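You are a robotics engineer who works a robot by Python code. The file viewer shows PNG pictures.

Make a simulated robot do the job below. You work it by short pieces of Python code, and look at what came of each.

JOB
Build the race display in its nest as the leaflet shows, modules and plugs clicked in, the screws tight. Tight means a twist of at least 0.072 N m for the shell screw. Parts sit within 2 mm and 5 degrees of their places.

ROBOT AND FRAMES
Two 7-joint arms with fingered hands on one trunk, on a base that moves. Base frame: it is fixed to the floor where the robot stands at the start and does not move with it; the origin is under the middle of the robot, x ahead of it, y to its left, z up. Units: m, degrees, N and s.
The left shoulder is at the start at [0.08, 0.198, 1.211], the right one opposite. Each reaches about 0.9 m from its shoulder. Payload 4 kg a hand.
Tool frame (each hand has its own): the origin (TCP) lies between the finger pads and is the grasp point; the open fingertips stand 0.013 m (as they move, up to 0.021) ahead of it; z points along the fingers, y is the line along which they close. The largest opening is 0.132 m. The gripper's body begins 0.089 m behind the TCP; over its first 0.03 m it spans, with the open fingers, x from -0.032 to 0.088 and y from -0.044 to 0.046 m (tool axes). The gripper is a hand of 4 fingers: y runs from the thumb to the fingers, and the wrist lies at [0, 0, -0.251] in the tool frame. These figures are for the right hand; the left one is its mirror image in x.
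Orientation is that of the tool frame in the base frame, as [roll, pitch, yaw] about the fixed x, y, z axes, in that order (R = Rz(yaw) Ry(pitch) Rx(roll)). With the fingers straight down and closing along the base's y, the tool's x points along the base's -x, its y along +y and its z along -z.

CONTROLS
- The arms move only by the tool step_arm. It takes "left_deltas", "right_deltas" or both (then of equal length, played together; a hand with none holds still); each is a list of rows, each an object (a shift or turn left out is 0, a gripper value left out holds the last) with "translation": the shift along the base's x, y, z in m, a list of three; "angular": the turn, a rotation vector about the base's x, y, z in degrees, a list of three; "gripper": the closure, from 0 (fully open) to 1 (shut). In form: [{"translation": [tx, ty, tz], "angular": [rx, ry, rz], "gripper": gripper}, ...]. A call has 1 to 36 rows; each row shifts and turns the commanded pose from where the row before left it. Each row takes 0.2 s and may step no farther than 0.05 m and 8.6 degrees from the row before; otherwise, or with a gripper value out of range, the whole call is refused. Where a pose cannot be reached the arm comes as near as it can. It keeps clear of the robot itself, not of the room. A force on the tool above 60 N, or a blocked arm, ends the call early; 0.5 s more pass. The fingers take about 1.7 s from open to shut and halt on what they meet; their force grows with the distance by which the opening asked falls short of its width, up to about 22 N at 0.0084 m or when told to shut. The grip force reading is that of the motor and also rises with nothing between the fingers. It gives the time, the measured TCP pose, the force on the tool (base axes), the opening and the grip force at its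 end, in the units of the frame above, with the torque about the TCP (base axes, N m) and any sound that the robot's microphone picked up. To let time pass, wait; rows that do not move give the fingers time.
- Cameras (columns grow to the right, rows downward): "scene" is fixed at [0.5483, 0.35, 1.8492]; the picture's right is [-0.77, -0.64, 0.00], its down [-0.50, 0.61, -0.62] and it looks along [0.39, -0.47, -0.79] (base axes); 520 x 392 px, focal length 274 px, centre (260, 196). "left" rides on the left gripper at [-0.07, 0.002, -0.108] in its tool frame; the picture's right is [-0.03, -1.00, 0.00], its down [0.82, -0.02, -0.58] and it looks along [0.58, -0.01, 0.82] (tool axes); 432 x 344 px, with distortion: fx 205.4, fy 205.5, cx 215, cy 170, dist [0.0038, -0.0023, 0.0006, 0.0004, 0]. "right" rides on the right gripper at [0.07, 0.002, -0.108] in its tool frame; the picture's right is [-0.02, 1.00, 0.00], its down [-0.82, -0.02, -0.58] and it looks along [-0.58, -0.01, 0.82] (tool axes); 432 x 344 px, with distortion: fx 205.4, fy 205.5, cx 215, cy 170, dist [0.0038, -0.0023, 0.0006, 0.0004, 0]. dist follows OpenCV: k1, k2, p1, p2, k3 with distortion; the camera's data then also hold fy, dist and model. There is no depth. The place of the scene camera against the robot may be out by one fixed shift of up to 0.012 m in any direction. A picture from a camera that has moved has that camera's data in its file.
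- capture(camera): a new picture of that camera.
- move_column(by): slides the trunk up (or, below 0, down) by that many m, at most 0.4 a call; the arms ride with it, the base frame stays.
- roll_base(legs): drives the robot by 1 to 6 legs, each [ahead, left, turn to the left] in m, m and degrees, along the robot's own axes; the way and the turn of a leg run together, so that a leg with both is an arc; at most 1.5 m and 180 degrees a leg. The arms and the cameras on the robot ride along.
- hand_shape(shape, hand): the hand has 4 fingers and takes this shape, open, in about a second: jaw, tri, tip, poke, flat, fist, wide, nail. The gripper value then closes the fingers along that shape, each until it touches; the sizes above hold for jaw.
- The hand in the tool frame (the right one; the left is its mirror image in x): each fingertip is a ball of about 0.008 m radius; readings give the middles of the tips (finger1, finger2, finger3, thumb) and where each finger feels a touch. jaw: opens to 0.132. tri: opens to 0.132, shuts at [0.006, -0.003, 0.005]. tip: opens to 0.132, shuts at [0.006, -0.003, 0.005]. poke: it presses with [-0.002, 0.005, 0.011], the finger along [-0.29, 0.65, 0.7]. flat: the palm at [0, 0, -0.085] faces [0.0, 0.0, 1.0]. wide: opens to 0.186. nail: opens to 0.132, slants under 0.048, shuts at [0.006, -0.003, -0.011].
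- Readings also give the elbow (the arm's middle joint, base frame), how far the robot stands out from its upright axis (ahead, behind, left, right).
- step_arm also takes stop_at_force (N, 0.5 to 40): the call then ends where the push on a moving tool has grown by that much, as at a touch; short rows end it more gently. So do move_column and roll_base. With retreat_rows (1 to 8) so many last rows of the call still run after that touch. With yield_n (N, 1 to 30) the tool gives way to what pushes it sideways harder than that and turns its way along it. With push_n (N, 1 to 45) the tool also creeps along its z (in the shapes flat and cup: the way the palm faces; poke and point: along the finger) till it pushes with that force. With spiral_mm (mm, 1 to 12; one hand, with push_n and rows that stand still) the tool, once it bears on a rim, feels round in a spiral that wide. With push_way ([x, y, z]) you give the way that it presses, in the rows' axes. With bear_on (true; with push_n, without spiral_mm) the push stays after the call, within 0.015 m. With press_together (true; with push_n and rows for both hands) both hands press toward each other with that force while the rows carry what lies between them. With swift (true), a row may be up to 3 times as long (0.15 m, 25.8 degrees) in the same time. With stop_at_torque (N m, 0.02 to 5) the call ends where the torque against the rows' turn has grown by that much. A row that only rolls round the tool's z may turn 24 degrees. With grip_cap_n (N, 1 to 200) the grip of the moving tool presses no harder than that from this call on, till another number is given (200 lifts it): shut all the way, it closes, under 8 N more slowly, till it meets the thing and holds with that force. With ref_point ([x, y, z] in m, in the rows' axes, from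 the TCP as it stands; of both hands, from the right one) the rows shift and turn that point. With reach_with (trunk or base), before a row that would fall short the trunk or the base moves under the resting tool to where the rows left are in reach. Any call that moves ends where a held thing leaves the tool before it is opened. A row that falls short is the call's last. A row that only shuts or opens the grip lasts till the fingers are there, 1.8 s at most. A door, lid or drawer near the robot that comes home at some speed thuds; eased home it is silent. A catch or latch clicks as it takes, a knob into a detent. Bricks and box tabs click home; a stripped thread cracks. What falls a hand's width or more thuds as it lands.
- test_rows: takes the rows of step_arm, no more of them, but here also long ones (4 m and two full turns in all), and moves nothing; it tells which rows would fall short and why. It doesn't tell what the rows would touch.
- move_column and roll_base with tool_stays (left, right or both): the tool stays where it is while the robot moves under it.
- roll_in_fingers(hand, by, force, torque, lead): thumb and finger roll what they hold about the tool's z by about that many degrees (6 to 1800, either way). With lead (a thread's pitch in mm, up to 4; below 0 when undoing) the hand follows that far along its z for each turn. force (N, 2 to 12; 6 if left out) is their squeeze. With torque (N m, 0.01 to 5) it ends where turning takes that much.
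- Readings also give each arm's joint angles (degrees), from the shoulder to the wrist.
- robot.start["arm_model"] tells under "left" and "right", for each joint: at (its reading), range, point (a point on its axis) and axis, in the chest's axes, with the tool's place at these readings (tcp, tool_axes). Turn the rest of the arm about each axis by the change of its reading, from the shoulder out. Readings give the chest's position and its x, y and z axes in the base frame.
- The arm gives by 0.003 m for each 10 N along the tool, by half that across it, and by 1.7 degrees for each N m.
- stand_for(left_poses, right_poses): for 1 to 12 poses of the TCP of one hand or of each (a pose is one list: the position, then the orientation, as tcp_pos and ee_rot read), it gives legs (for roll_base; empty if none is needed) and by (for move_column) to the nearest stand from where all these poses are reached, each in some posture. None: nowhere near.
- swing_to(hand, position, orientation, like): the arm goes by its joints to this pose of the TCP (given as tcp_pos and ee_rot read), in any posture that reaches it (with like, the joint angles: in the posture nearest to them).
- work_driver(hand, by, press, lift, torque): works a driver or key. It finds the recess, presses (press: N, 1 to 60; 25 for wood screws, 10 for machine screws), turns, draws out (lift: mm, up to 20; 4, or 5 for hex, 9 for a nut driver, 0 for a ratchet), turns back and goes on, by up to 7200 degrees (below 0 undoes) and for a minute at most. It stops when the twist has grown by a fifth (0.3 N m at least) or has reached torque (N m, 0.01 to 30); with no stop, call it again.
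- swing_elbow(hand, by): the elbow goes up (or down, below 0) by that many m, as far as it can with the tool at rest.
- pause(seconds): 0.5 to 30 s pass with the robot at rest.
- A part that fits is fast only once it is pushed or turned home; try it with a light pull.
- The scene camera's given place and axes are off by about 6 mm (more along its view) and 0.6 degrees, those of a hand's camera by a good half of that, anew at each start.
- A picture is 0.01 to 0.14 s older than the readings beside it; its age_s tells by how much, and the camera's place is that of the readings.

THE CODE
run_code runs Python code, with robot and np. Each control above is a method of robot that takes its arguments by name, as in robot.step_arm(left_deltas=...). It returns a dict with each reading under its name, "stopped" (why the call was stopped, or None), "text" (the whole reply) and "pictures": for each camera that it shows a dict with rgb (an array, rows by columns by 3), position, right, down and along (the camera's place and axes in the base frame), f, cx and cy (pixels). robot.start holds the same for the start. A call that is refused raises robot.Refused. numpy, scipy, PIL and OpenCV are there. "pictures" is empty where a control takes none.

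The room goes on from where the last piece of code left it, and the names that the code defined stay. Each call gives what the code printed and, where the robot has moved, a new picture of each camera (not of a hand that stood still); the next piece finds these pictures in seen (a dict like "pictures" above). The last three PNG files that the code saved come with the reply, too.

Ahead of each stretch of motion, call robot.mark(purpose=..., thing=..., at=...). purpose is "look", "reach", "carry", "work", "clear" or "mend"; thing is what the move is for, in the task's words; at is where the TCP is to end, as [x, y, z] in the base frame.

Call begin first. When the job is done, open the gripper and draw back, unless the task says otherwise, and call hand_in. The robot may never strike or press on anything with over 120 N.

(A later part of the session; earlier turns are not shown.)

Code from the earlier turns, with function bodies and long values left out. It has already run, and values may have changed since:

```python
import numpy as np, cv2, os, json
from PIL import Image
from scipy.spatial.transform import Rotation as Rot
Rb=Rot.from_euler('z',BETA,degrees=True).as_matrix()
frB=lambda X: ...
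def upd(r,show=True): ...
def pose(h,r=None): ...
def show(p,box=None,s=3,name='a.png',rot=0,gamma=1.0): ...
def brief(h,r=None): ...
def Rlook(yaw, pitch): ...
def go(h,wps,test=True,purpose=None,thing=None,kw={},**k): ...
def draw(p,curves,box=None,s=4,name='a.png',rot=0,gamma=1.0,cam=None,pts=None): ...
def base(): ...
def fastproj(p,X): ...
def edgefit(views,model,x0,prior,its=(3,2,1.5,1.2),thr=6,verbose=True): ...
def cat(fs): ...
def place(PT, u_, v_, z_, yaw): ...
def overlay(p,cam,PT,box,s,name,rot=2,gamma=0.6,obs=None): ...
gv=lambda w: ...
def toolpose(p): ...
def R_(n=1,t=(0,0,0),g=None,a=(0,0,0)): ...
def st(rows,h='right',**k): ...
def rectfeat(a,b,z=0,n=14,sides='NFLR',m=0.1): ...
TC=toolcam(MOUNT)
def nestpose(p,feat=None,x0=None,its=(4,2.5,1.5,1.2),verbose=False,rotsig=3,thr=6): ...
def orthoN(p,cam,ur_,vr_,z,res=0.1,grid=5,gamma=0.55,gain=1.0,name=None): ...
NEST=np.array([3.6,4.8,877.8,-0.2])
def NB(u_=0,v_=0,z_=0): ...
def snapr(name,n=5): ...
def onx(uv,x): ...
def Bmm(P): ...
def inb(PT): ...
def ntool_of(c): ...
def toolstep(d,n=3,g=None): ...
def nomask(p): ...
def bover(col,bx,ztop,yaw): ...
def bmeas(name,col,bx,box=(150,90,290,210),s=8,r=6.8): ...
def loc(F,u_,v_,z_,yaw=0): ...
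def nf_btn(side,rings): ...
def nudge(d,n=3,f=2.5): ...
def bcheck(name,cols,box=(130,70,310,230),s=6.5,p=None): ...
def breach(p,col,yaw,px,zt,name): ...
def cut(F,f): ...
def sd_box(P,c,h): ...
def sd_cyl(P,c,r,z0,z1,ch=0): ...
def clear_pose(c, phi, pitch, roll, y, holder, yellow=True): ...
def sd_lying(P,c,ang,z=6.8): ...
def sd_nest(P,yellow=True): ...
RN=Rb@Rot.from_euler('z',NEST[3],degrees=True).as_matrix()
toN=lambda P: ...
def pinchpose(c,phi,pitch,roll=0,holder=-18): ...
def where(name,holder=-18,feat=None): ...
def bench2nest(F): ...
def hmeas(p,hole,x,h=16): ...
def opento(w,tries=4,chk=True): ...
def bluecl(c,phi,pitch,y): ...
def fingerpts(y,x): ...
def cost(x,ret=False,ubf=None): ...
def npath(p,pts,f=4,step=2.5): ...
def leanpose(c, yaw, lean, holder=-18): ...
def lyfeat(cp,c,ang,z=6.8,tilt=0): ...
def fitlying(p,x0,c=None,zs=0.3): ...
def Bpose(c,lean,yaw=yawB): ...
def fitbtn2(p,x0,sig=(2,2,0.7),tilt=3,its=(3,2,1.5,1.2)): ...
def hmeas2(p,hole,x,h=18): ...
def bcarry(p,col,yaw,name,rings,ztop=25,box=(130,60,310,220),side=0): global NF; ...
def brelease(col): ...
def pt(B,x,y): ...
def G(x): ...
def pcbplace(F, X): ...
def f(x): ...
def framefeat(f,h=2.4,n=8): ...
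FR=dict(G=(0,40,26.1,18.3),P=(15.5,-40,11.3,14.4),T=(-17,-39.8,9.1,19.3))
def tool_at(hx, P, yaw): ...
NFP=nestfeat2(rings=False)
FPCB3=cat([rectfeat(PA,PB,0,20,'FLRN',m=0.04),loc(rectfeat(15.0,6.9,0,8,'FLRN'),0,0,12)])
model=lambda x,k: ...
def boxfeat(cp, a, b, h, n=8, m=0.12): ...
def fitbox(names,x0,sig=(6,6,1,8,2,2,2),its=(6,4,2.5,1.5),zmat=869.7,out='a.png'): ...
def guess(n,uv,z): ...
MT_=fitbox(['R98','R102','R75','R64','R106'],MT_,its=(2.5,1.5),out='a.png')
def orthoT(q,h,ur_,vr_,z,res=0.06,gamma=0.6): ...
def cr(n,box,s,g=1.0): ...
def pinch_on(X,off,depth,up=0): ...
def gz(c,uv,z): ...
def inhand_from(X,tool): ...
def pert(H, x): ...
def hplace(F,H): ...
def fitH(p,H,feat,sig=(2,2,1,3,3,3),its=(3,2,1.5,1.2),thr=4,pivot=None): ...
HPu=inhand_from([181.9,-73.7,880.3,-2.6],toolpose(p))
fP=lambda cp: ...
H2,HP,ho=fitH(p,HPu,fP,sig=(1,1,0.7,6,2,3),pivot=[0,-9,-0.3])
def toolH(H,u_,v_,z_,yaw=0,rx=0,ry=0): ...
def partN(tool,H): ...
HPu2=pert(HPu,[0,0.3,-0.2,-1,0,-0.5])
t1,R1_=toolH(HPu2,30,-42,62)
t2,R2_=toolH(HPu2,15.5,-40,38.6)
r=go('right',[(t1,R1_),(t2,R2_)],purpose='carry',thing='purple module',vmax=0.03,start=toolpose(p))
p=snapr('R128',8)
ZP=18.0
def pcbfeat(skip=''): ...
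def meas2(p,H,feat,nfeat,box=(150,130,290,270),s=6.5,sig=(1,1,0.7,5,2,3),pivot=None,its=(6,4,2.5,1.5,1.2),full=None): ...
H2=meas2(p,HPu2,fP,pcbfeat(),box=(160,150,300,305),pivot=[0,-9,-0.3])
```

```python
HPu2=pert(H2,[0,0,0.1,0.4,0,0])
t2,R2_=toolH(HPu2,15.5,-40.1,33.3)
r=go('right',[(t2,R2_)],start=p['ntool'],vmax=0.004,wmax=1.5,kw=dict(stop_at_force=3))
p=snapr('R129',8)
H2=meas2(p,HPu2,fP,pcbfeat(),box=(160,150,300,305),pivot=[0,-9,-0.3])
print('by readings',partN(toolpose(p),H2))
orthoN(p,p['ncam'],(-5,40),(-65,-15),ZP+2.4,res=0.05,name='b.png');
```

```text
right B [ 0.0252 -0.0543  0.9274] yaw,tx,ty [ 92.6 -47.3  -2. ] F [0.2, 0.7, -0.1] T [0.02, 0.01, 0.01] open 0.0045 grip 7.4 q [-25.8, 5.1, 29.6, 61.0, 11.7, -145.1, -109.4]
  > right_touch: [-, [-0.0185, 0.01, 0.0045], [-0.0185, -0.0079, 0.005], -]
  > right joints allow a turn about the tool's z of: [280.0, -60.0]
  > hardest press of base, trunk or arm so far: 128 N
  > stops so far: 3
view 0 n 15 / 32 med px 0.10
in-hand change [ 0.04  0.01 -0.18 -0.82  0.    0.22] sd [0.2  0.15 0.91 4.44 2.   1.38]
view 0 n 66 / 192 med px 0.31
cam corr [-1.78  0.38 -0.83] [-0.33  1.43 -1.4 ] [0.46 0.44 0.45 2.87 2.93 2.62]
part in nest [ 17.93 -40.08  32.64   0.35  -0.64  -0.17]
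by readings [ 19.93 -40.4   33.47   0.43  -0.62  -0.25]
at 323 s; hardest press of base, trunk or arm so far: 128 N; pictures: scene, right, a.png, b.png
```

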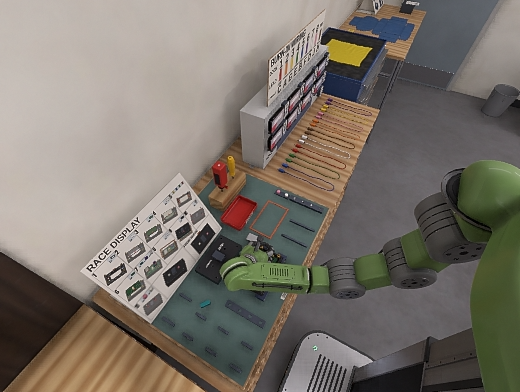

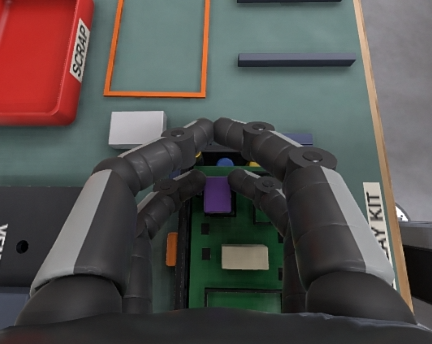

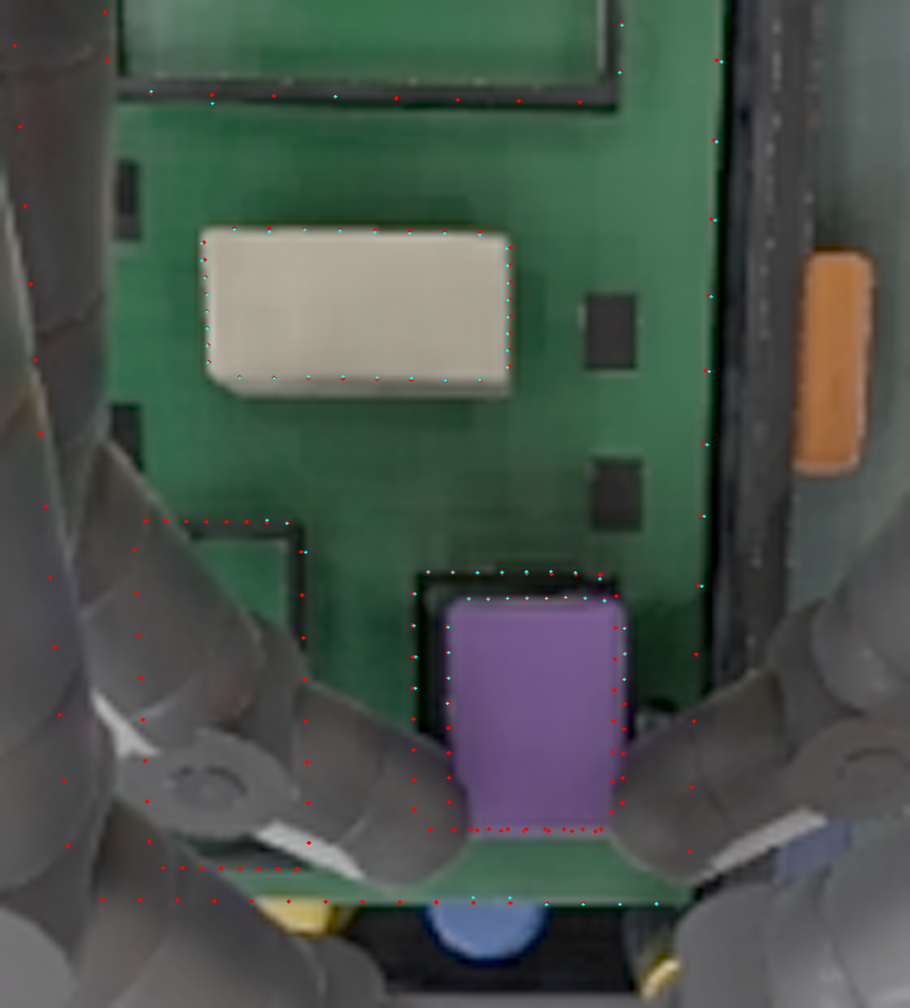

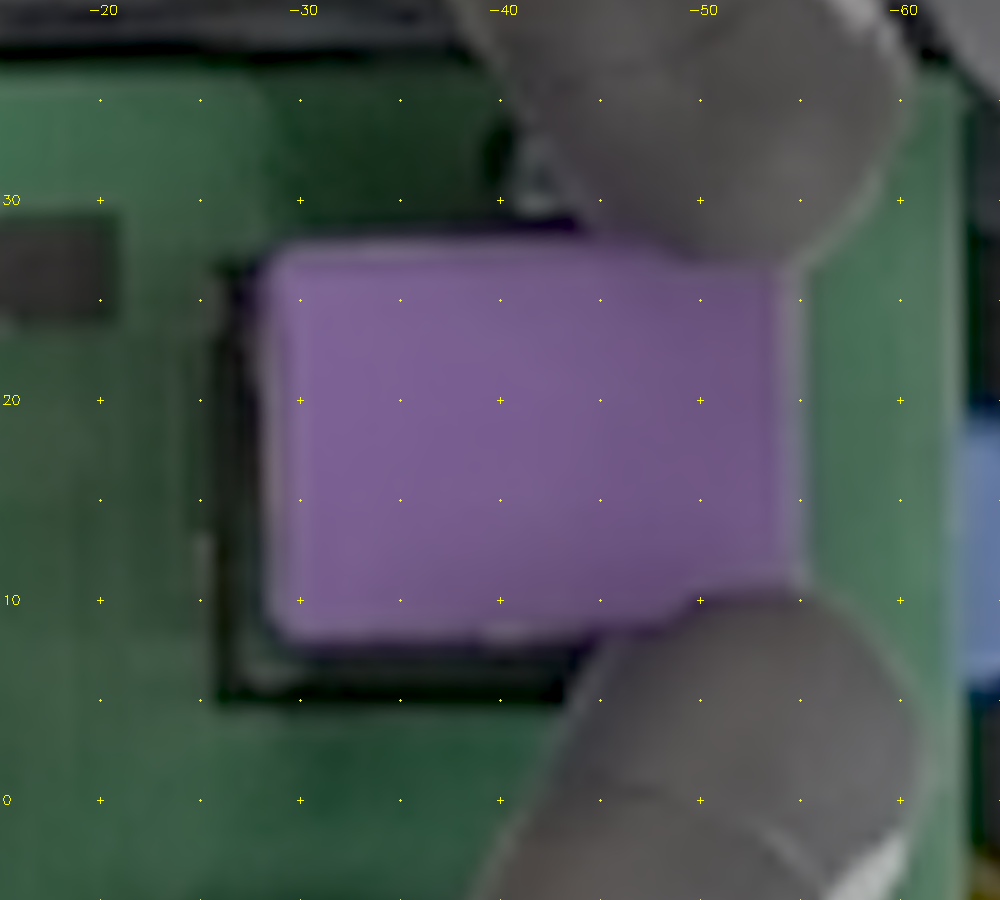

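```python
r=nudge([-1.6,0,-0.3])
p=snapr('R130',8)
H2=meas2(p,HPu2,fP,pcbfeat(),box=(160,150,300,305),pivot=[0,-9,-0.3],its=(4,2.5,1.5,1.2))
print('by readings',partN(toolpose(p),H2))
orthoN(p,p['ncam'],(-5,40),(-65,-15),ZP+2.4,res=0.05,name='b.png');
```

```text
right B [ 0.0235 -0.0525  0.9259] yaw,tx,ty [ 92.6 -47.3  -2. ] F [0.3, 0.1, -0.5] T [-0.01, -0.01, 0.02] open 0.0045 grip 7.0 q [-26.0, 4.7, 29.8, 61.3, 11.8, -145.3, -109.2]
  > right_touch: [-, [-0.0184, 0.0099, 0.0047], [-0.018, -0.0086, 0.0056], -]
  > right joints allow a turn about the tool's z of: [280.0, -60.0]
  > hardest press of base, trunk or arm so far: 128 N
  > stops so far: 3
  tips [[0.0181, 0.006, 0.0048], [-0.0176, 0.0162, 0.0048], [-0.0176, -0.0126, 0.0042], [0.0185, -0.0062, 0.004]]
view 0 n 19 / 32 med px 0.17
in-hand change [-0.03 -0.18  0.04 -0.86  0.   -0.27] sd [0.2  0.16 0.91 4.45 2.   1.36]
view 0 n 64 / 192 med px 0.30
cam corr [-1.44 -0.84 -1.1 ] [-0.32  1.05 -0.21] [0.45 0.44 0.44 2.85 2.91 2.68]
part in nest [ 15.82 -40.06  32.04  -0.07  -0.68  -0.16]
by readings [ 17.4  -39.17  33.14  -0.06  -0.67  -0.22]
at 324 s; hardest press of base, trunk or arm so far: 128 N; pictures: scene, a.png, b.png
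```

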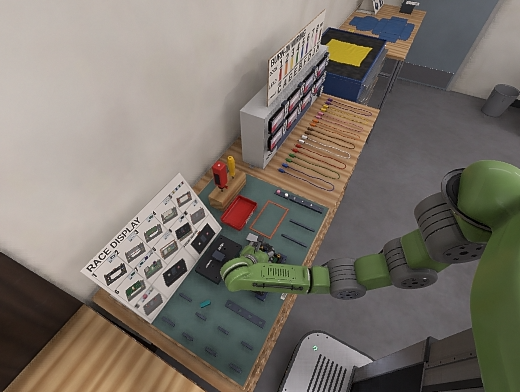

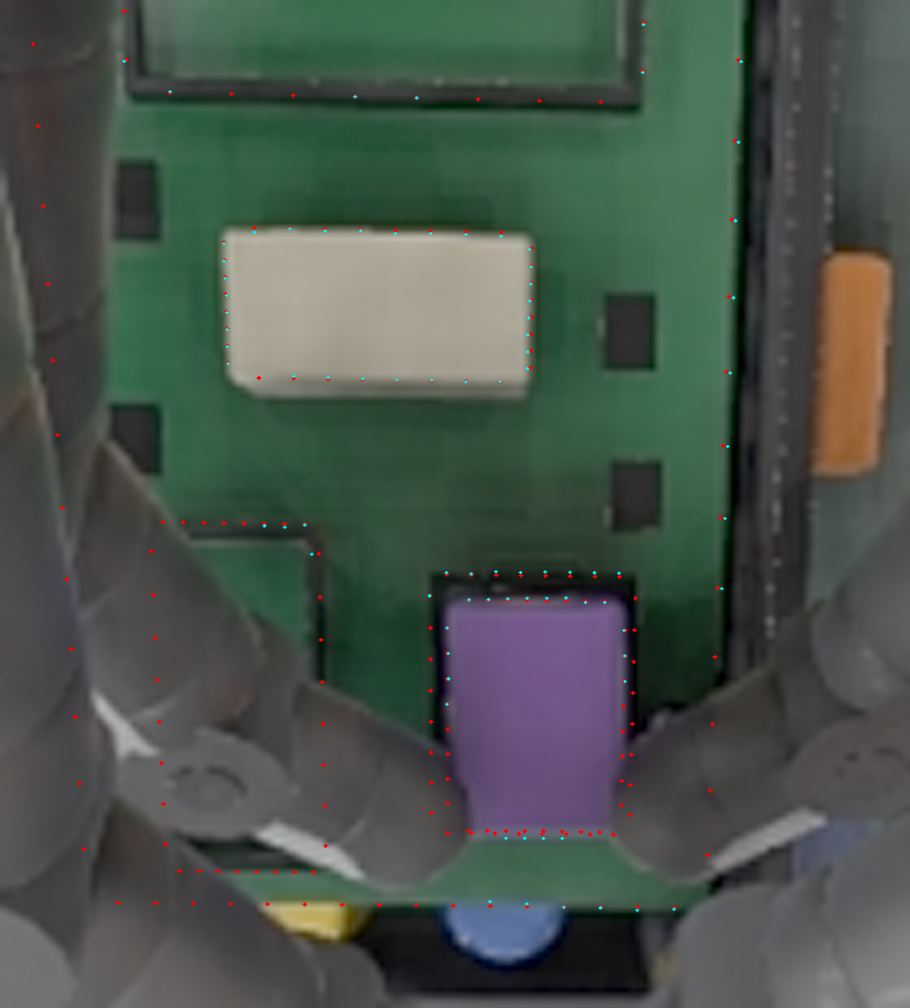

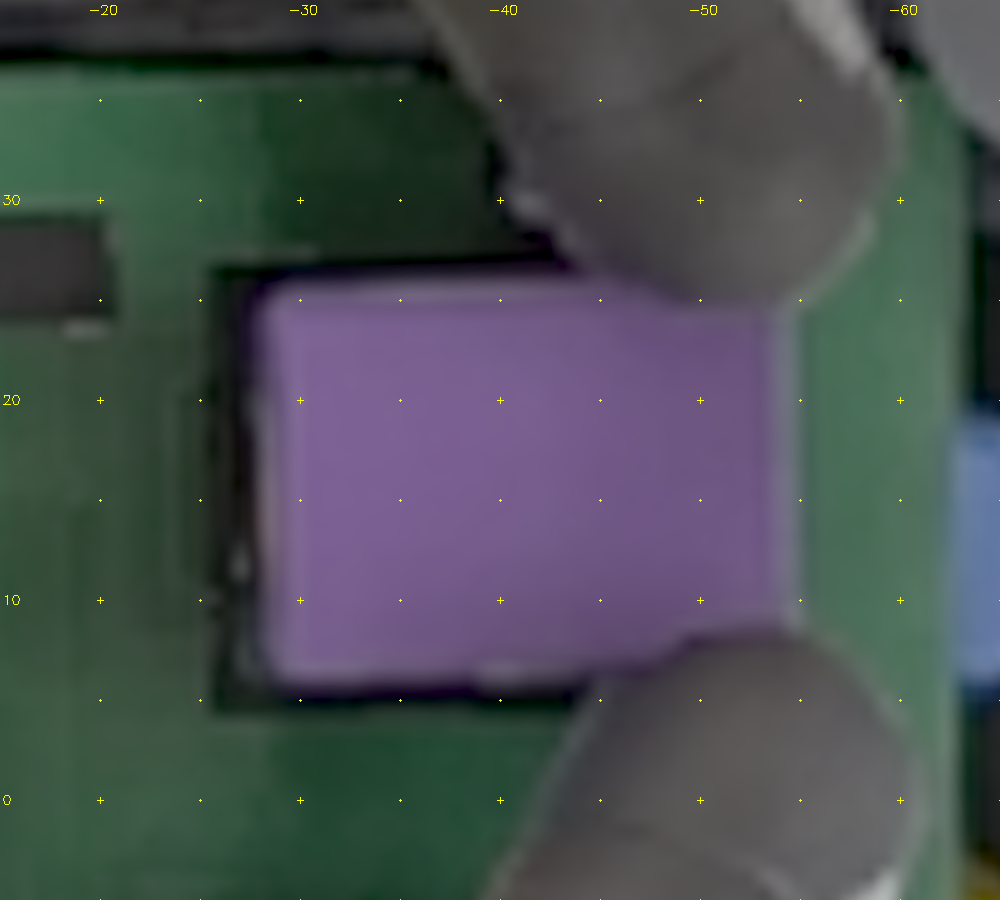

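```python
robot.mark(purpose='work',thing='purple module',at=[float(x) for x in pose('right')[0]-[0,0,0.004]])
r=st(R_(6,[0,0,-0.001]),stop_at_force=3)
p=snapr('R131',8)
H2=meas2(p,HPu2,fP,pcbfeat(),box=(160,150,300,305),pivot=[0,-9,-0.3],its=(4,2.5,1.5,1.2))
print('by readings',partN(toolpose(p),H2))
```

```text
STOPPED: stopped in row 6 (right hand): the force on the tool changed by as much as was asked; the commanded pose now lies on the row's line, as far along as the tool got
right B [ 0.0232 -0.0533  0.9228] yaw,tx,ty [ 92.7 -47.3  -2.1] F [-0.7, -0.6, 1.1] T [0.01, 0.04, -0.01] open 0.0046 grip 7.1 q [-26.0, 5.0, 29.4, 60.9, 11.4, -144.4, -109.4]
  > right_touch: [-, [-0.0189, 0.0112, 0.005], [-0.0184, -0.007, 0.0055], -]
  > right joints allow a turn about the tool's z of: [280.0, -60.0]
  > hardest press of base, trunk or arm so far: 128 N
  > stops so far: 3
  > stopped in row 6 (right hand): the force on the tool changed by as much as was asked; the commanded pose now lies on the row's line, as far along as the tool got
  tips [[0.0181, 0.006, 0.0048], [-0.0176, 0.0162, 0.0048], [-0.0176, -0.0126, 0.0042], [0.0185, -0.0062, 0.004]]
view 0 n 20 / 32 med px 0.36
in-hand change [-0.57 -0.33  0.17 -0.46  0.01 -0.33] sd [0.19 0.2  0.91 4.45 2.   1.55]
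view 0 n 67 / 192 med px 0.30
cam corr [-1.91  0.45 -0.37] [-0.17  1.55 -1.1 ] [0.44 0.43 0.43 2.87 2.91 2.54]
part in nest [ 15.48 -40.    29.5   -0.14  -0.28  -0.13]
by readings [ 17.62 -40.42  29.87  -0.08  -0.27  -0.22]
at 326 s; hardest press of base, trunk or arm so far: 128 N; pictures: scene, right, a.png
```

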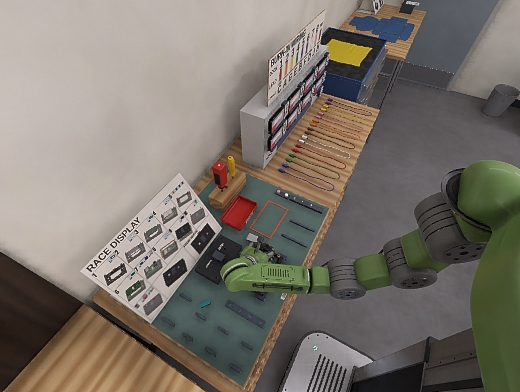

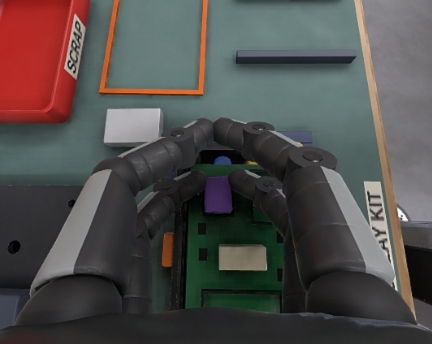

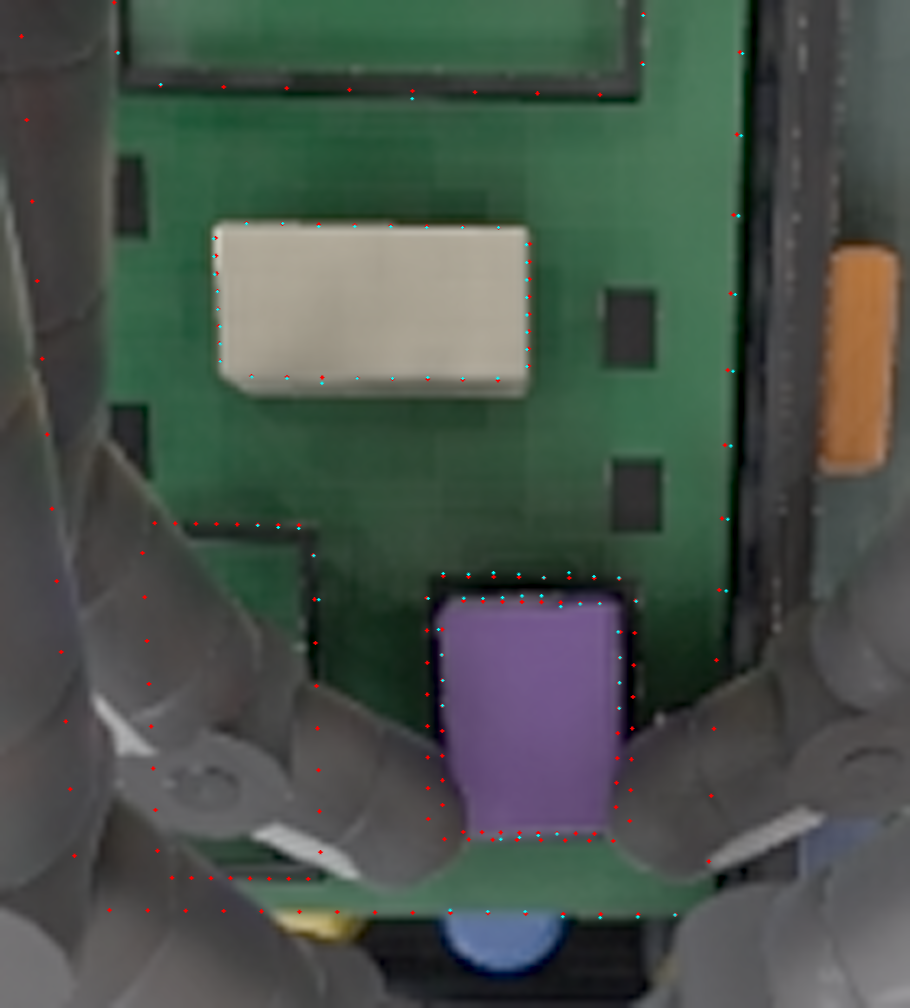

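```python
r=st(R_(5,g=1.0),push_n=8,push_way=[0,0,-1],grip_cap_n=12)
print(r['text'])
p=snapr('R132',8)
H2=meas2(p,H2,fP,pcbfeat(),box=(160,150,300,305),pivot=[0,-9,-0.3],sig=(1,1,2,5,2,3),its=(4,2.5,1.5,1.2))
print('by readings',partN(toolpose(p),H2))
```

```text
right B [ 0.0236 -0.0527  0.9218] yaw,tx,ty [ 92.8 -47.4  -2.1] F [-0.8, -1.9, 8.3] T [0.0, 0.1, 0.04] open 0.0052 grip 11.6 q [-25.9, 5.3, 29.0, 60.6, 10.9, -143.9, -109.7]
  > left_mean force: [0.01, -0.06, -0.1]
  > right_mean force: [-0.96, -1.54, 6.38]
  > right_touch: [-, [-0.0202, 0.0121, 0.0082], [-0.0191, -0.0086, 0.0051], -]
  > right joints allow a turn about the tool's z of: [280.0, -60.0]
  > hardest press of base, trunk or arm so far: 128 N
  > stops so far: 3
  tips [[0.0181, 0.006, 0.0048], [-0.0176, 0.0162, 0.0048], [-0.0176, -0.0126, 0.0042], [0.0182, -0.0053, 0.004]]
time: 327.4
left_tcp_pos: [0.7196, 0.5543, 1.0809]
left_ee_rot: [179.8, 0.2, -78.9]
left_contact_force: [-0.2, 0.2, 0.0]
left_mean force: [0.01, -0.06, -0.1]
left_wrist_torque: [0.0, 0.01, -0.02]
left_opening: 0.1318
left_grip_force: 0.1
left_shape: jaw
left_fingertips: [[-0.0179, 0.074, 0.0052], [0.0183, 0.0741, 0.0048], [0.0185, -0.0741, 0.0052], [-0.0176, -0.0735, 0.005]]
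left_joint angles: [26.4, -5.9, 88.2, 33.3, 113.2, 155.3, -93.0]
left_elbow: [0.4899, 0.3734, 1.2324]
right_tcp_pos: [0.8433, -0.0172, 0.9218]
right_ee_rot: [-179.9, -47.4, -77.1]
right_contact_force: [-0.8, -1.9, 8.3]
right_mean force: [-0.96, -1.54, 6.38]
right_wrist_torque: [0.0, 0.1, 0.04]
right_opening: 0.0052
right_grip_force: 11.6
right_shape: jaw
right_fingertips: [[0.0181, 0.006, 0.0048], [-0.0176, 0.0162, 0.0048], [-0.0176, -0.0126, 0.0042], [0.0182, -0.0053, 0.004]]
right_touch: [-, [-0.0202, 0.0121, 0.0082], [-0.0191, -0.0086, 0.0051], -]
right_joint angles: [-25.9, 5.3, 29.0, 60.6, 10.9, -143.9, -109.7]
right_elbow: [0.5555, -0.0229, 1.1025]
right joints allow a turn about the tool's z of: [280.0, -60.0]
trunk travel left (down, up): [-0.797, 0.043]
robot x, y, heading: [0.3251, 0.07, 11.3]
stands out: [0.563, 0.275, 0.492, 0.287]
chest position: [0.3268, 0.0715, 1.3879]
chest axes: [[0.9811, 0.1935, -0.0012], [-0.1936, 0.9811, -0.0011], [0.001, 0.0013, 1.0]]
hardest press of base, trunk or arm so far: 128 N
stops so far: 3
view 0 n 19 / 32 med px 0.09
in-hand change [ 0.04 -0.54  0.16  2.35  0.05  0.57] sd [0.19 0.14 1.31 4.   2.   1.39]
view 0 n 64 / 192 med px 0.26
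cam corr [-1.16 -0.79 -0.33] [ 0.79  0.5  -0.06] [0.43 0.43 0.46 2.87 2.95 2.73]
part in nest [ 16.09 -40.89  28.82   0.52   2.08  -0.15]
by readings [ 17.32 -40.21  29.16   0.52   2.03  -0.18]
at 327 s; hardest press of base, trunk or arm so far: 128 N; pictures: scene, a.png
```

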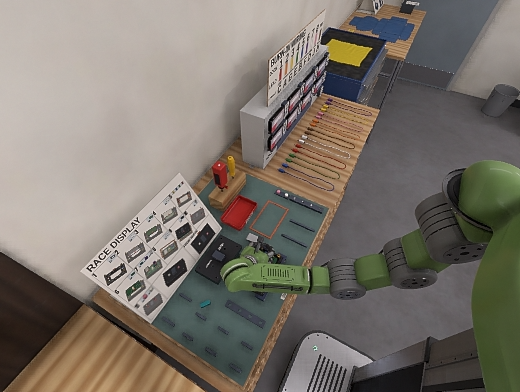

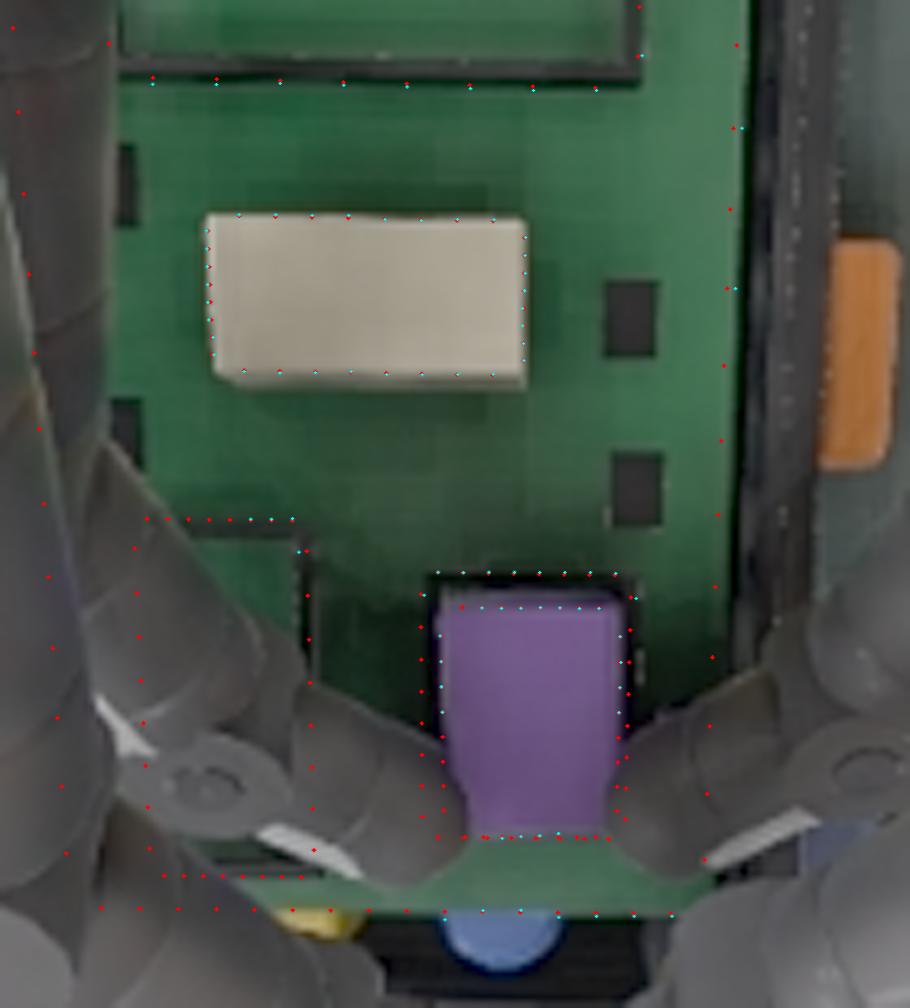

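```python
r=st(R_(2,[0,0,0.001],g=gv(0.025)),grip_cap_n=10)
r=opento(0.025)
p=snapr('R133',8)
c,x,sd,o,PT=nestpose(p,pcbfeat(),its=(4,2.5,1.5,1.2),verbose=True,thr=4); p['ncam']=c; p['ntool']=ntool_of(c); print('cam corr',(Rb.T@x[:3]).round(2),(Rb.T@x[3:]).round(2))
print('tips',[toN(p['ntool'][0]+p['ntool'][1]@t_).round(1).tolist() for t_ in p['tips']])
PT2=place(loc(rectfeat(9.1,11.9,0,8),15.7,-40,28.6),*NEST)
overlay(p,c,cat([PT,PT2]),(160,150,300,305),6.5,'a.png');
```

```text
right B [ 0.0238 -0.0525  0.9216] yaw,tx,ty [ 92.6 -47.3  -2. ] F [0.4, -1.0, 3.0] T [0.02, 0.05, -0.01] open 0.0254 grip 0.0 q [-25.9, 5.1, 29.2, 60.7, 11.1, -144.0, -109.6]
  > right_touch: [-, [-0.0229, 0.0179, 0.0128], -, -]
  > right joints allow a turn about the tool's z of: [280.0, -60.0]
  > hardest press of base, trunk or arm so far: 128 N
  > stops so far: 3
  tips [[0.0176, 0.0204, 0.0043], [-0.0174, 0.0191, 0.0038], [-0.0188, -0.0215, 0.005], [0.0179, -0.0201, 0.0045]]
pairs open 25.5 25.8 touch [None, [-0.023, 0.0197, 0.0139], None, None]
view 0 n 82 / 192 med px 0.21
cam corr [ 0.02 -0.14  0.39] [ 0.9   0.49 -0.3 ]
tips [[0.0, -73.3, 54.6], [-0.6, -49.7, 27.8], [41.1, -47.7, 27.5], [41.5, -72.8, 54.1]]
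at 329 s; hardest press of base, trunk or arm so far: 128 N; pictures: scene, right, a.png
```

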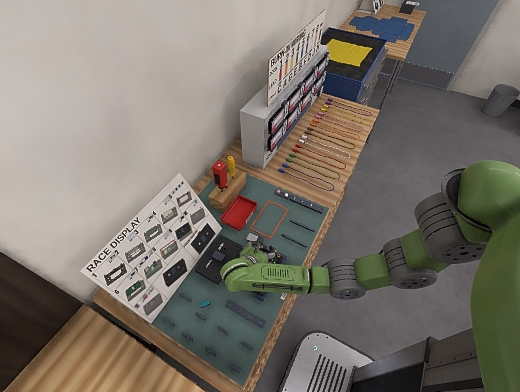

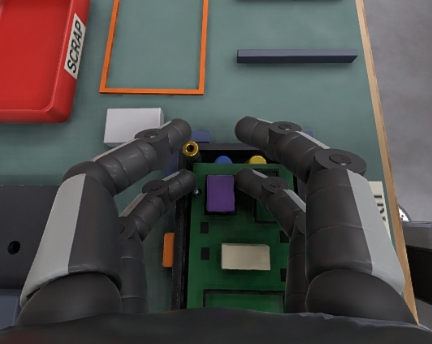

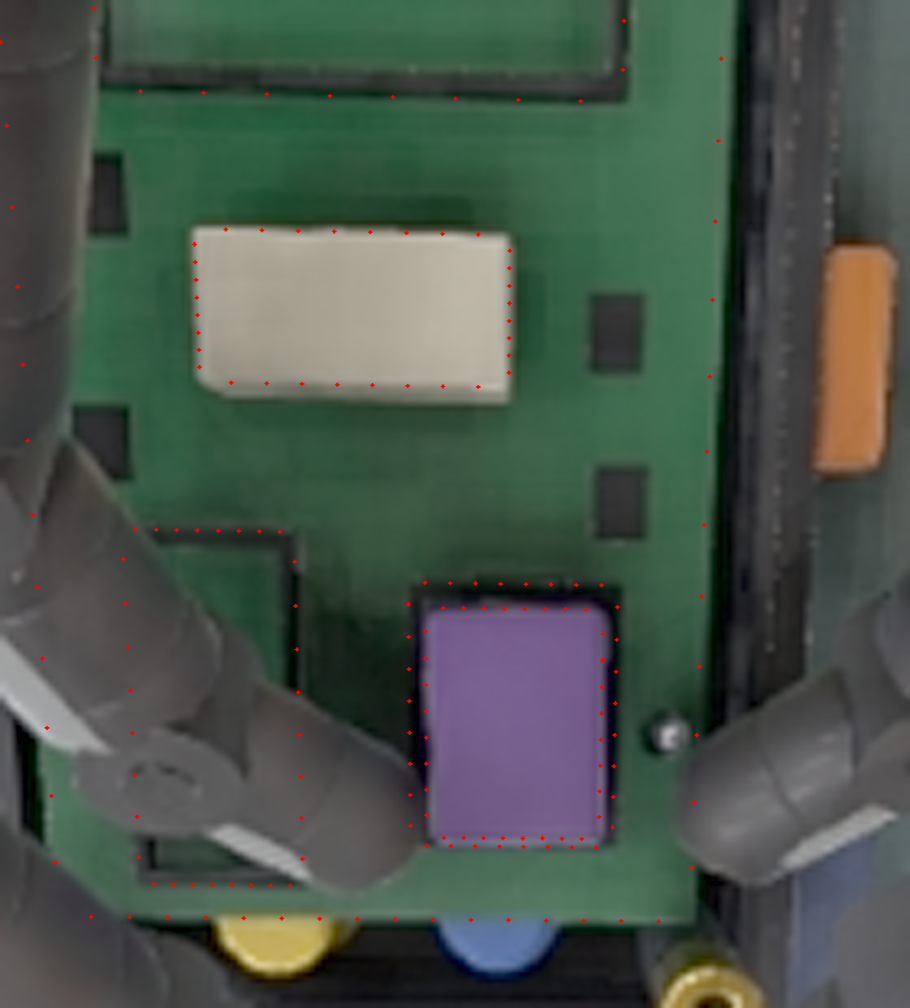

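```python
mid=np.mean([toN(p['ntool'][0]+p['ntool'][1]@t_) for t_ in [np.array([-0.0178,0,0.0045])]],0); print(mid)
d=(np.array([15.9,-39,41.5])-mid)/1000
robot.mark(purpose='work',thing='purple module',at=[float(x) for x in pose('right')[0]+Rb@d])
rows=R_(1,[0,0,0.005])+R_(1,[d[0]*0.3,d[1]*0.3,d[2]-0.006])+R_(1,[d[0]*0.5,d[1]*0.5,0.001],g=1.0)+R_(1,[d[0]*0.2,d[1]*0.2,0])+R_(1,g=1.0)
r=st(rows)
p=snapr('R134',8)
c,x,sd,o,PT=nestpose(p,pcbfeat(),its=(4,2.5,1.5,1.2),verbose=True,thr=4); p['ncam']=c; p['ntool']=ntool_of(c); print('cam corr',(Rb.T@x[:3]).round(2),(Rb.T@x[3:]).round(2))
print('tips',[toN(p['ntool'][0]+p['ntool'][1]@t_).round(1).tolist() for t_ in p['tips']])
overlay(p,c,cat([PT,PT2]),(160,130,300,285),6.5,'a.png');
```

```text
[ 19.6455 -48.7443  28.5204]
right B [ 0.0175 -0.0431  0.9332] yaw,tx,ty [ 92.7 -47.3  -2.2] F [-0.3, -0.4, 0.3] T [0.02, -0.05, 0.0] open 0.0011 grip 0.0 q [-27.4, 4.0, 31.8, 60.8, 14.5, -148.5, -106.1]
  > right joints allow a turn about the tool's z of: [280.0, -60.0]
  > hardest press of base, trunk or arm so far: 128 N
  > stops so far: 3
  tips [[0.018, 0.0089, 0.005], [-0.0184, 0.012, 0.0051], [-0.0187, -0.0122, 0.0043], [0.0178, -0.0047, 0.0047]]
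view 0 n 75 / 192 med px 0.39
cam corr [ 0.58  0.96 -1.28] [-1.    0.41 -0.5 ]
tips [[6.4, -63.7, 64.2], [2.5, -39.2, 37.4], [26.7, -37.6, 37.7], [20.0, -62.9, 64.3]]
at 331 s; hardest press of base, trunk or arm so far: 128 N; pictures: scene, right, a.png
```

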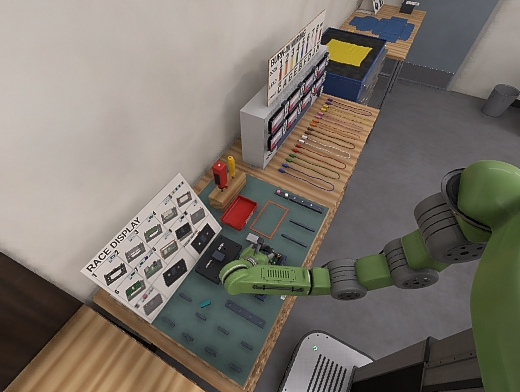

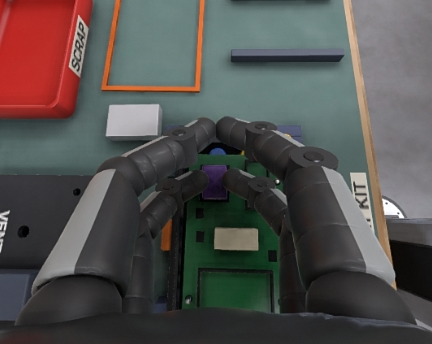

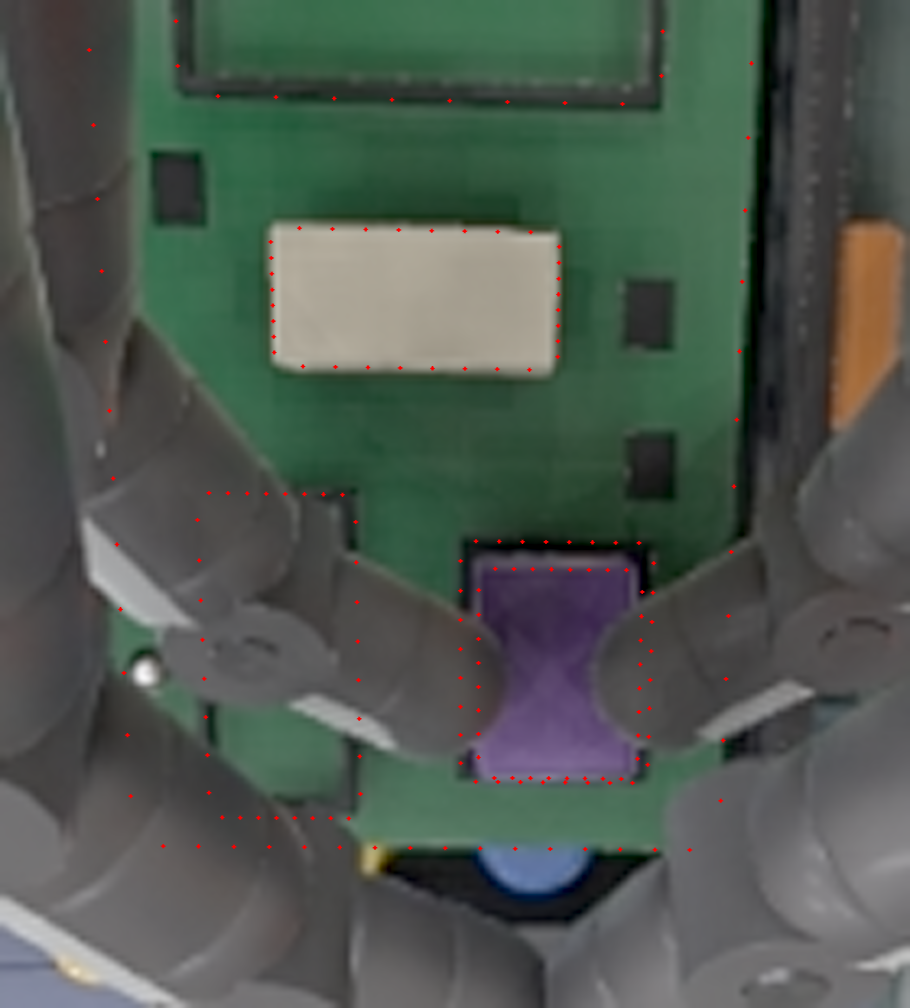

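```python
r=st(R_(3,g=1.0))
```

```text
right B [ 0.0177 -0.043   0.9333] yaw,tx,ty [ 92.7 -47.3  -2.2] F [0.1, -0.6, 1.2] T [0.01, 0.02, -0.02] open 0.0001 grip 9.5 q [-27.4, 4.0, 31.8, 60.7, 14.5, -148.6, -106.1]
  > left_mean force: [-0.09, 0.29, 0.0]
  > right_mean force: [-0.01, -0.12, 0.89]
  > right_touch: [-, [-0.0216, 0.0087, 0.0129], [-0.0239, -0.0087, 0.0125], -]
  > right joints allow a turn about the tool's z of: [280.0, -60.0]
  > hardest press of base, trunk or arm so far: 128 N
  > stops so far: 3
  tips [[0.0179, 0.0072, 0.0058], [-0.0177, 0.0101, 0.0052], [-0.0181, -0.0113, 0.0047], [0.0183, -0.0041, 0.005]]
at 332 s; hardest press of base, trunk or arm so far: 128 N; pictures: scene
```

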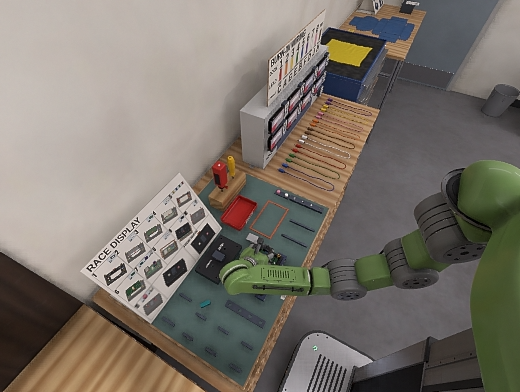

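```python
r=st(R_(7,g=1.0),push_n=12,push_way=[0,0,-1],grip_cap_n=15)
print({k:v for k,v in r.items() if 'sound' in k or 'hear' in k})
p=snapr('R135',6)
show(p,(160,130,300,285),6.5,'a.png',rot=2,gamma=0.6)
```

```text
right B [ 0.0185 -0.0425  0.9325] yaw,tx,ty [ 92.5 -47.4  -2.1] F [1.1, -1.8, 11.1] T [-0.01, 0.01, 0.01] open 0.0001 grip 14.5 q [-27.4, 4.4, 31.2, 60.4, 13.8, -147.8, -106.3]
  > left_mean force: [-0.13, 0.02, 0.16]
  > right_mean force: [0.57, -1.23, 9.95]
  > right_touch: [-, [-0.022, 0.0096, 0.0131], [-0.0226, -0.0092, 0.0132], -]
  > right joints allow a turn about the tool's z of: [280.0, -60.0]
  > heard: snap
  > hardest press of base, trunk or arm so far: 128 N
  > stops so far: 3
  tips [[0.0179, 0.0072, 0.0058], [-0.0177, 0.0101, 0.0052], [-0.0181, -0.0113, 0.0047], [0.0174, -0.003, 0.0054]]
{'heard': 'snap'}
at 333 s; hardest press of base, trunk or arm so far: 128 N; pictures: scene, a.png
```

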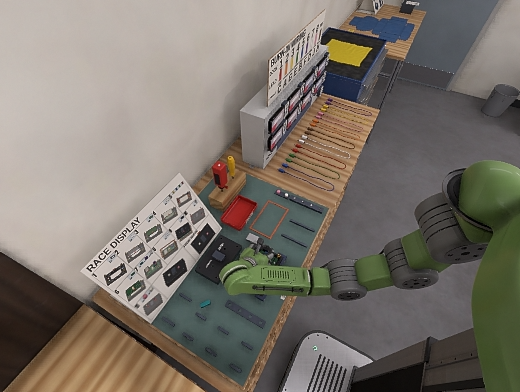

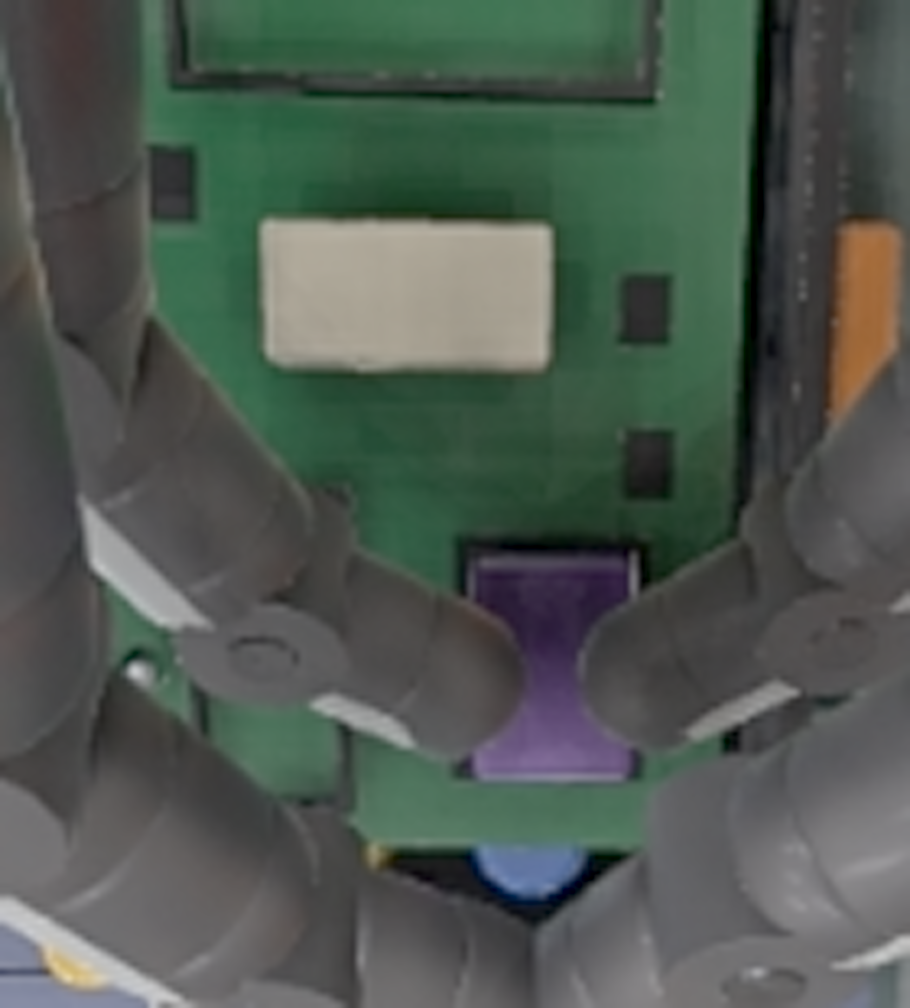

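```python
tT,RT=leanpose(pinch_on(MT_,-12,0.8),90+MT_[3],-21,holder=18)
t0,R0_=pose('right')
wps=[(t0+[0,0,0.03],R0_),(frB([0.05,0.08,0.985]),Rlook(75,-12),gv(0.026)),(tT+[0,0,0.06],RT),(tT+[0,0,0.033],RT)]
robot.mark(purpose='reach',thing='teal module',at=[float(x) for x in tT])
r=go('right',wps,kw=dict(grip_cap_n=9))
p=snapr('R136',8)
X=fitbox(['R136'],MT_,sig=(4,4,0.3,4,0.5,0.5,0.3),its=(6,4,2.5,1.5),out='a.png')
tt,Rt=toolpose(p); print('tips',[Bmm(tt+Rt@t_).round(1).tolist() for t_ in p['tips']])
```

```text
right B [0.1176 0.2061 0.9173] yaw,tx,ty [ 53.6  17.4 -12.3] F [0.2, 0.0, 0.9] T [0.01, 0.03, -0.03] open 0.0258 grip 0.1 q [-23.4, 13.4, 32.1, 55.0, 41.6, -99.0, -91.5]
  > right joints allow a turn about the tool's z of: [270.0, -80.0]
  > hardest press of base, trunk or arm so far: 128 N
  > stops so far: 3
[115.95 204.21 880.3  -36.11   6.94  16.97  10.74] [0.17 0.2  0.23 0.78 0.12 0.14 0.2 ]
tips [[91.5, 206.3, 905.6], [110.9, 233.6, 918.5], [145.9, 210.3, 918.6], [126.7, 182.3, 906.8]]
at 337 s; hardest press of base, trunk or arm so far: 128 N; pictures: scene, right, a.png
```

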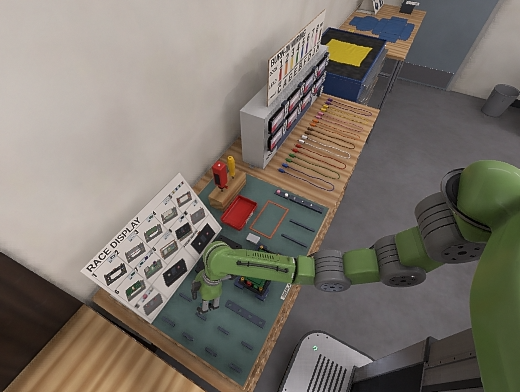

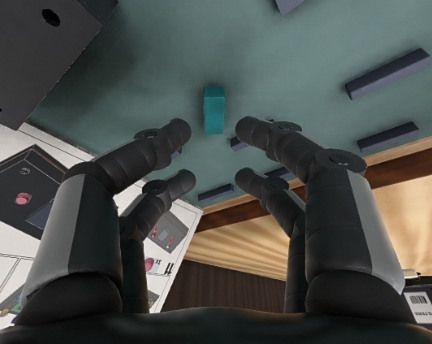

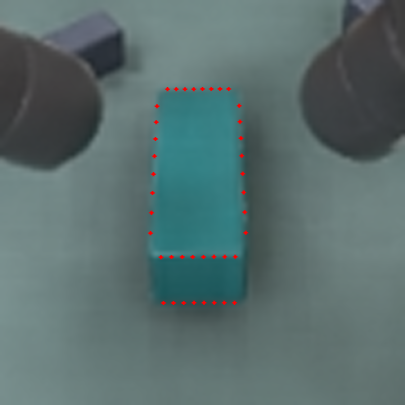

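```python
XT=X.copy(); XT[3]=-35.6
tT,RT=leanpose(pinch_on(XT,-11.7,0.6),90+XT[3],-21,holder=18)
r=go('right',[(tT,RT)],start=toolpose(p),kw=dict(stop_at_force=3),vmax=0.012)
p=snapr('R137',8)
X=fitbox(['R137'],XT,sig=(3,3,0.3,3,0.3,0.3,0.3),its=(4,2.5,1.5),out='a.png')
tt,Rt=toolpose(p); T=np.array([Bmm(tt+Rt@t_) for t_ in p['tips']]); print('tips',T.round(1).tolist())
print('pinch in module',Rot.from_euler('z',-X[3],degrees=True).apply(T[[0,3]].mean(0)-X[:3]).round(2))
```

```text
right B [0.1181 0.2078 0.89  ] yaw,tx,ty [ 52.7  17.3 -12.4] F [-0.1, -0.3, 1.1] T [-0.01, 0.01, 0.01] open 0.0258 grip 0.1 q [-23.6, 14.5, 28.8, 53.2, 39.1, -93.6, -93.3]
  > right_touch: [[0.0229, 0.0195, 0.0143], -, -, -]
  > right joints allow a turn about the tool's z of: [270.0, -80.0]
  > hardest press of base, trunk or arm so far: 128 N
  > stops so far: 3
[115.65 203.72 880.34 -36.28   6.93  16.97  10.69] [0.18 0.22 0.22 0.66 0.1  0.14 0.18]
tips [[91.6, 207.8, 878.8], [111.4, 234.8, 891.7], [146.1, 210.9, 891.7], [126.4, 183.3, 879.9]]
pinch in module [ -0.51 -10.55  -0.97]
at 338 s; hardest press of base, trunk or arm so far: 128 N; pictures: scene, right, a.png
```

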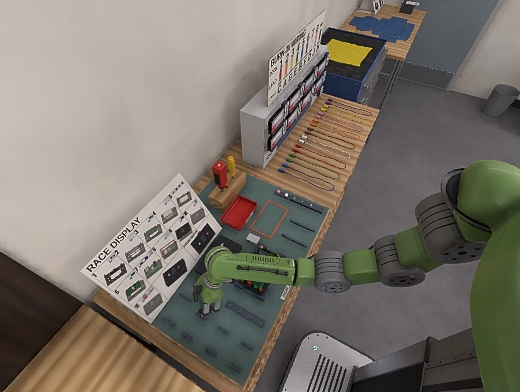

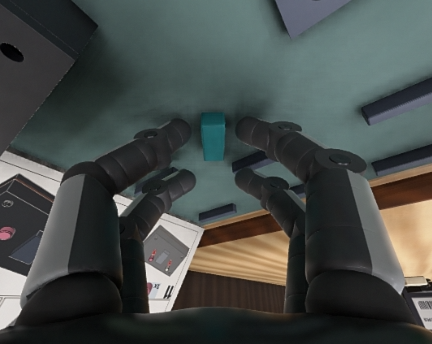

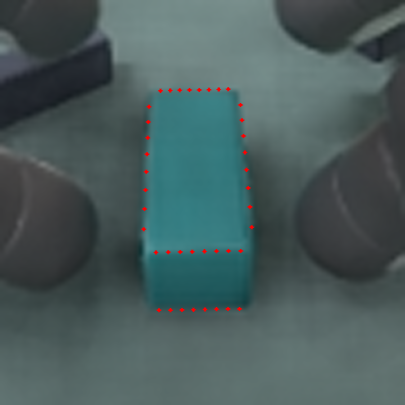

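```python
r=st(R_(1,[0,0,0.0003],g=1.0)+R_(3,g=1.0),grip_cap_n=9)
p=snapr('R138',8)
X=fitbox(['R138'],X,sig=(2,2,0.3,3,0.2,0.2,0.2),its=(4,2.5,1.5),out='b.png')
HT=inhand_from(X,toolpose(p)); fT=lambda cp:boxfeat(cp,6.9,16.97,10.7)
tch=r['right_touch']; print(tch)
if tch[0] is not None and tch[3] is not None:
    robot.mark(purpose='carry',thing='teal module',at=[float(x) for x in NB(-17,-40,40)])
    t0,R0_=pose('right')
    r=go('right',[(t0+[0,0,0.025],R0_),(frB([0.06,0.15,0.97]),Rlook(72,21))],vmax=0.03)
    p=snapr('R139',8)
    H2,HP,ho=fitH(p,HT,fT,sig=(1,1,1,8,2,3),pivot=[0,-10.5,-1],its=(5,3,2,1.5,1.2))
    overlay(p,TC,HP,(170,90,260,180),8,'a.png',obs=ho);
```

```text
right B [0.1183 0.2076 0.8902] yaw,tx,ty [ 52.6  17.1 -12.3] F [-1.1, 0.6, 2.1] T [-0.03, 0.06, -0.01] open 0.0053 grip 7.5 q [-23.6, 14.6, 28.8, 53.1, 39.2, -93.7, -93.3]
  > left_mean force: [0.07, 0.1, 0.1]
  > right_mean force: [-1.02, 0.37, 2.35]
  > right_touch: [[0.0197, 0.0101, 0.0071], -, -, [0.0184, -0.0051, 0.0054]]
  > right joints allow a turn about the tool's z of: [270.0, -80.0]
  > hardest press of base, trunk or arm so far: 128 N
  > stops so far: 3
  tips [[0.018, 0.0151, 0.005], [-0.0178, 0.0059, 0.0053], [-0.0176, -0.0061, 0.0053], [0.0179, -0.0107, 0.0054]]
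[114.54 204.51 880.34 -37.74   6.99  16.99  10.64] [0.26 0.27 0.21 1.47 0.14 0.13 0.15]
[[0.0197, 0.0101, 0.0071], None, None, [0.0184, -0.0051, 0.0054]]
right B [0.0614 0.149  0.9696] yaw,tx,ty [70.7 19.5 -7.2] F [0.1, 0.3, 0.4] T [0.03, 0.02, 0.0] open 0.0054 grip 4.4 q [-17.2, -2.1, 46.9, 67.1, 58.7, -122.0, -98.2]
  > right_touch: [[0.0185, 0.0085, 0.0054], -, -, [0.0176, -0.005, 0.0048]]
  > right joints allow a turn about the tool's z of: [290.0, -80.0]
  > hardest press of base, trunk or arm so far: 128 N
  > stops so far: 3
view 0 n 26 / 40 med px 0.06
in-hand change [-0.26 -0.07  0.13 -1.44  0.01  0.27] sd [0.26 0.56 0.57 0.64 1.61 1.43]
at 341 s; hardest press of base, trunk or arm so far: 128 N; pictures: scene, right, b.png, a.png
```

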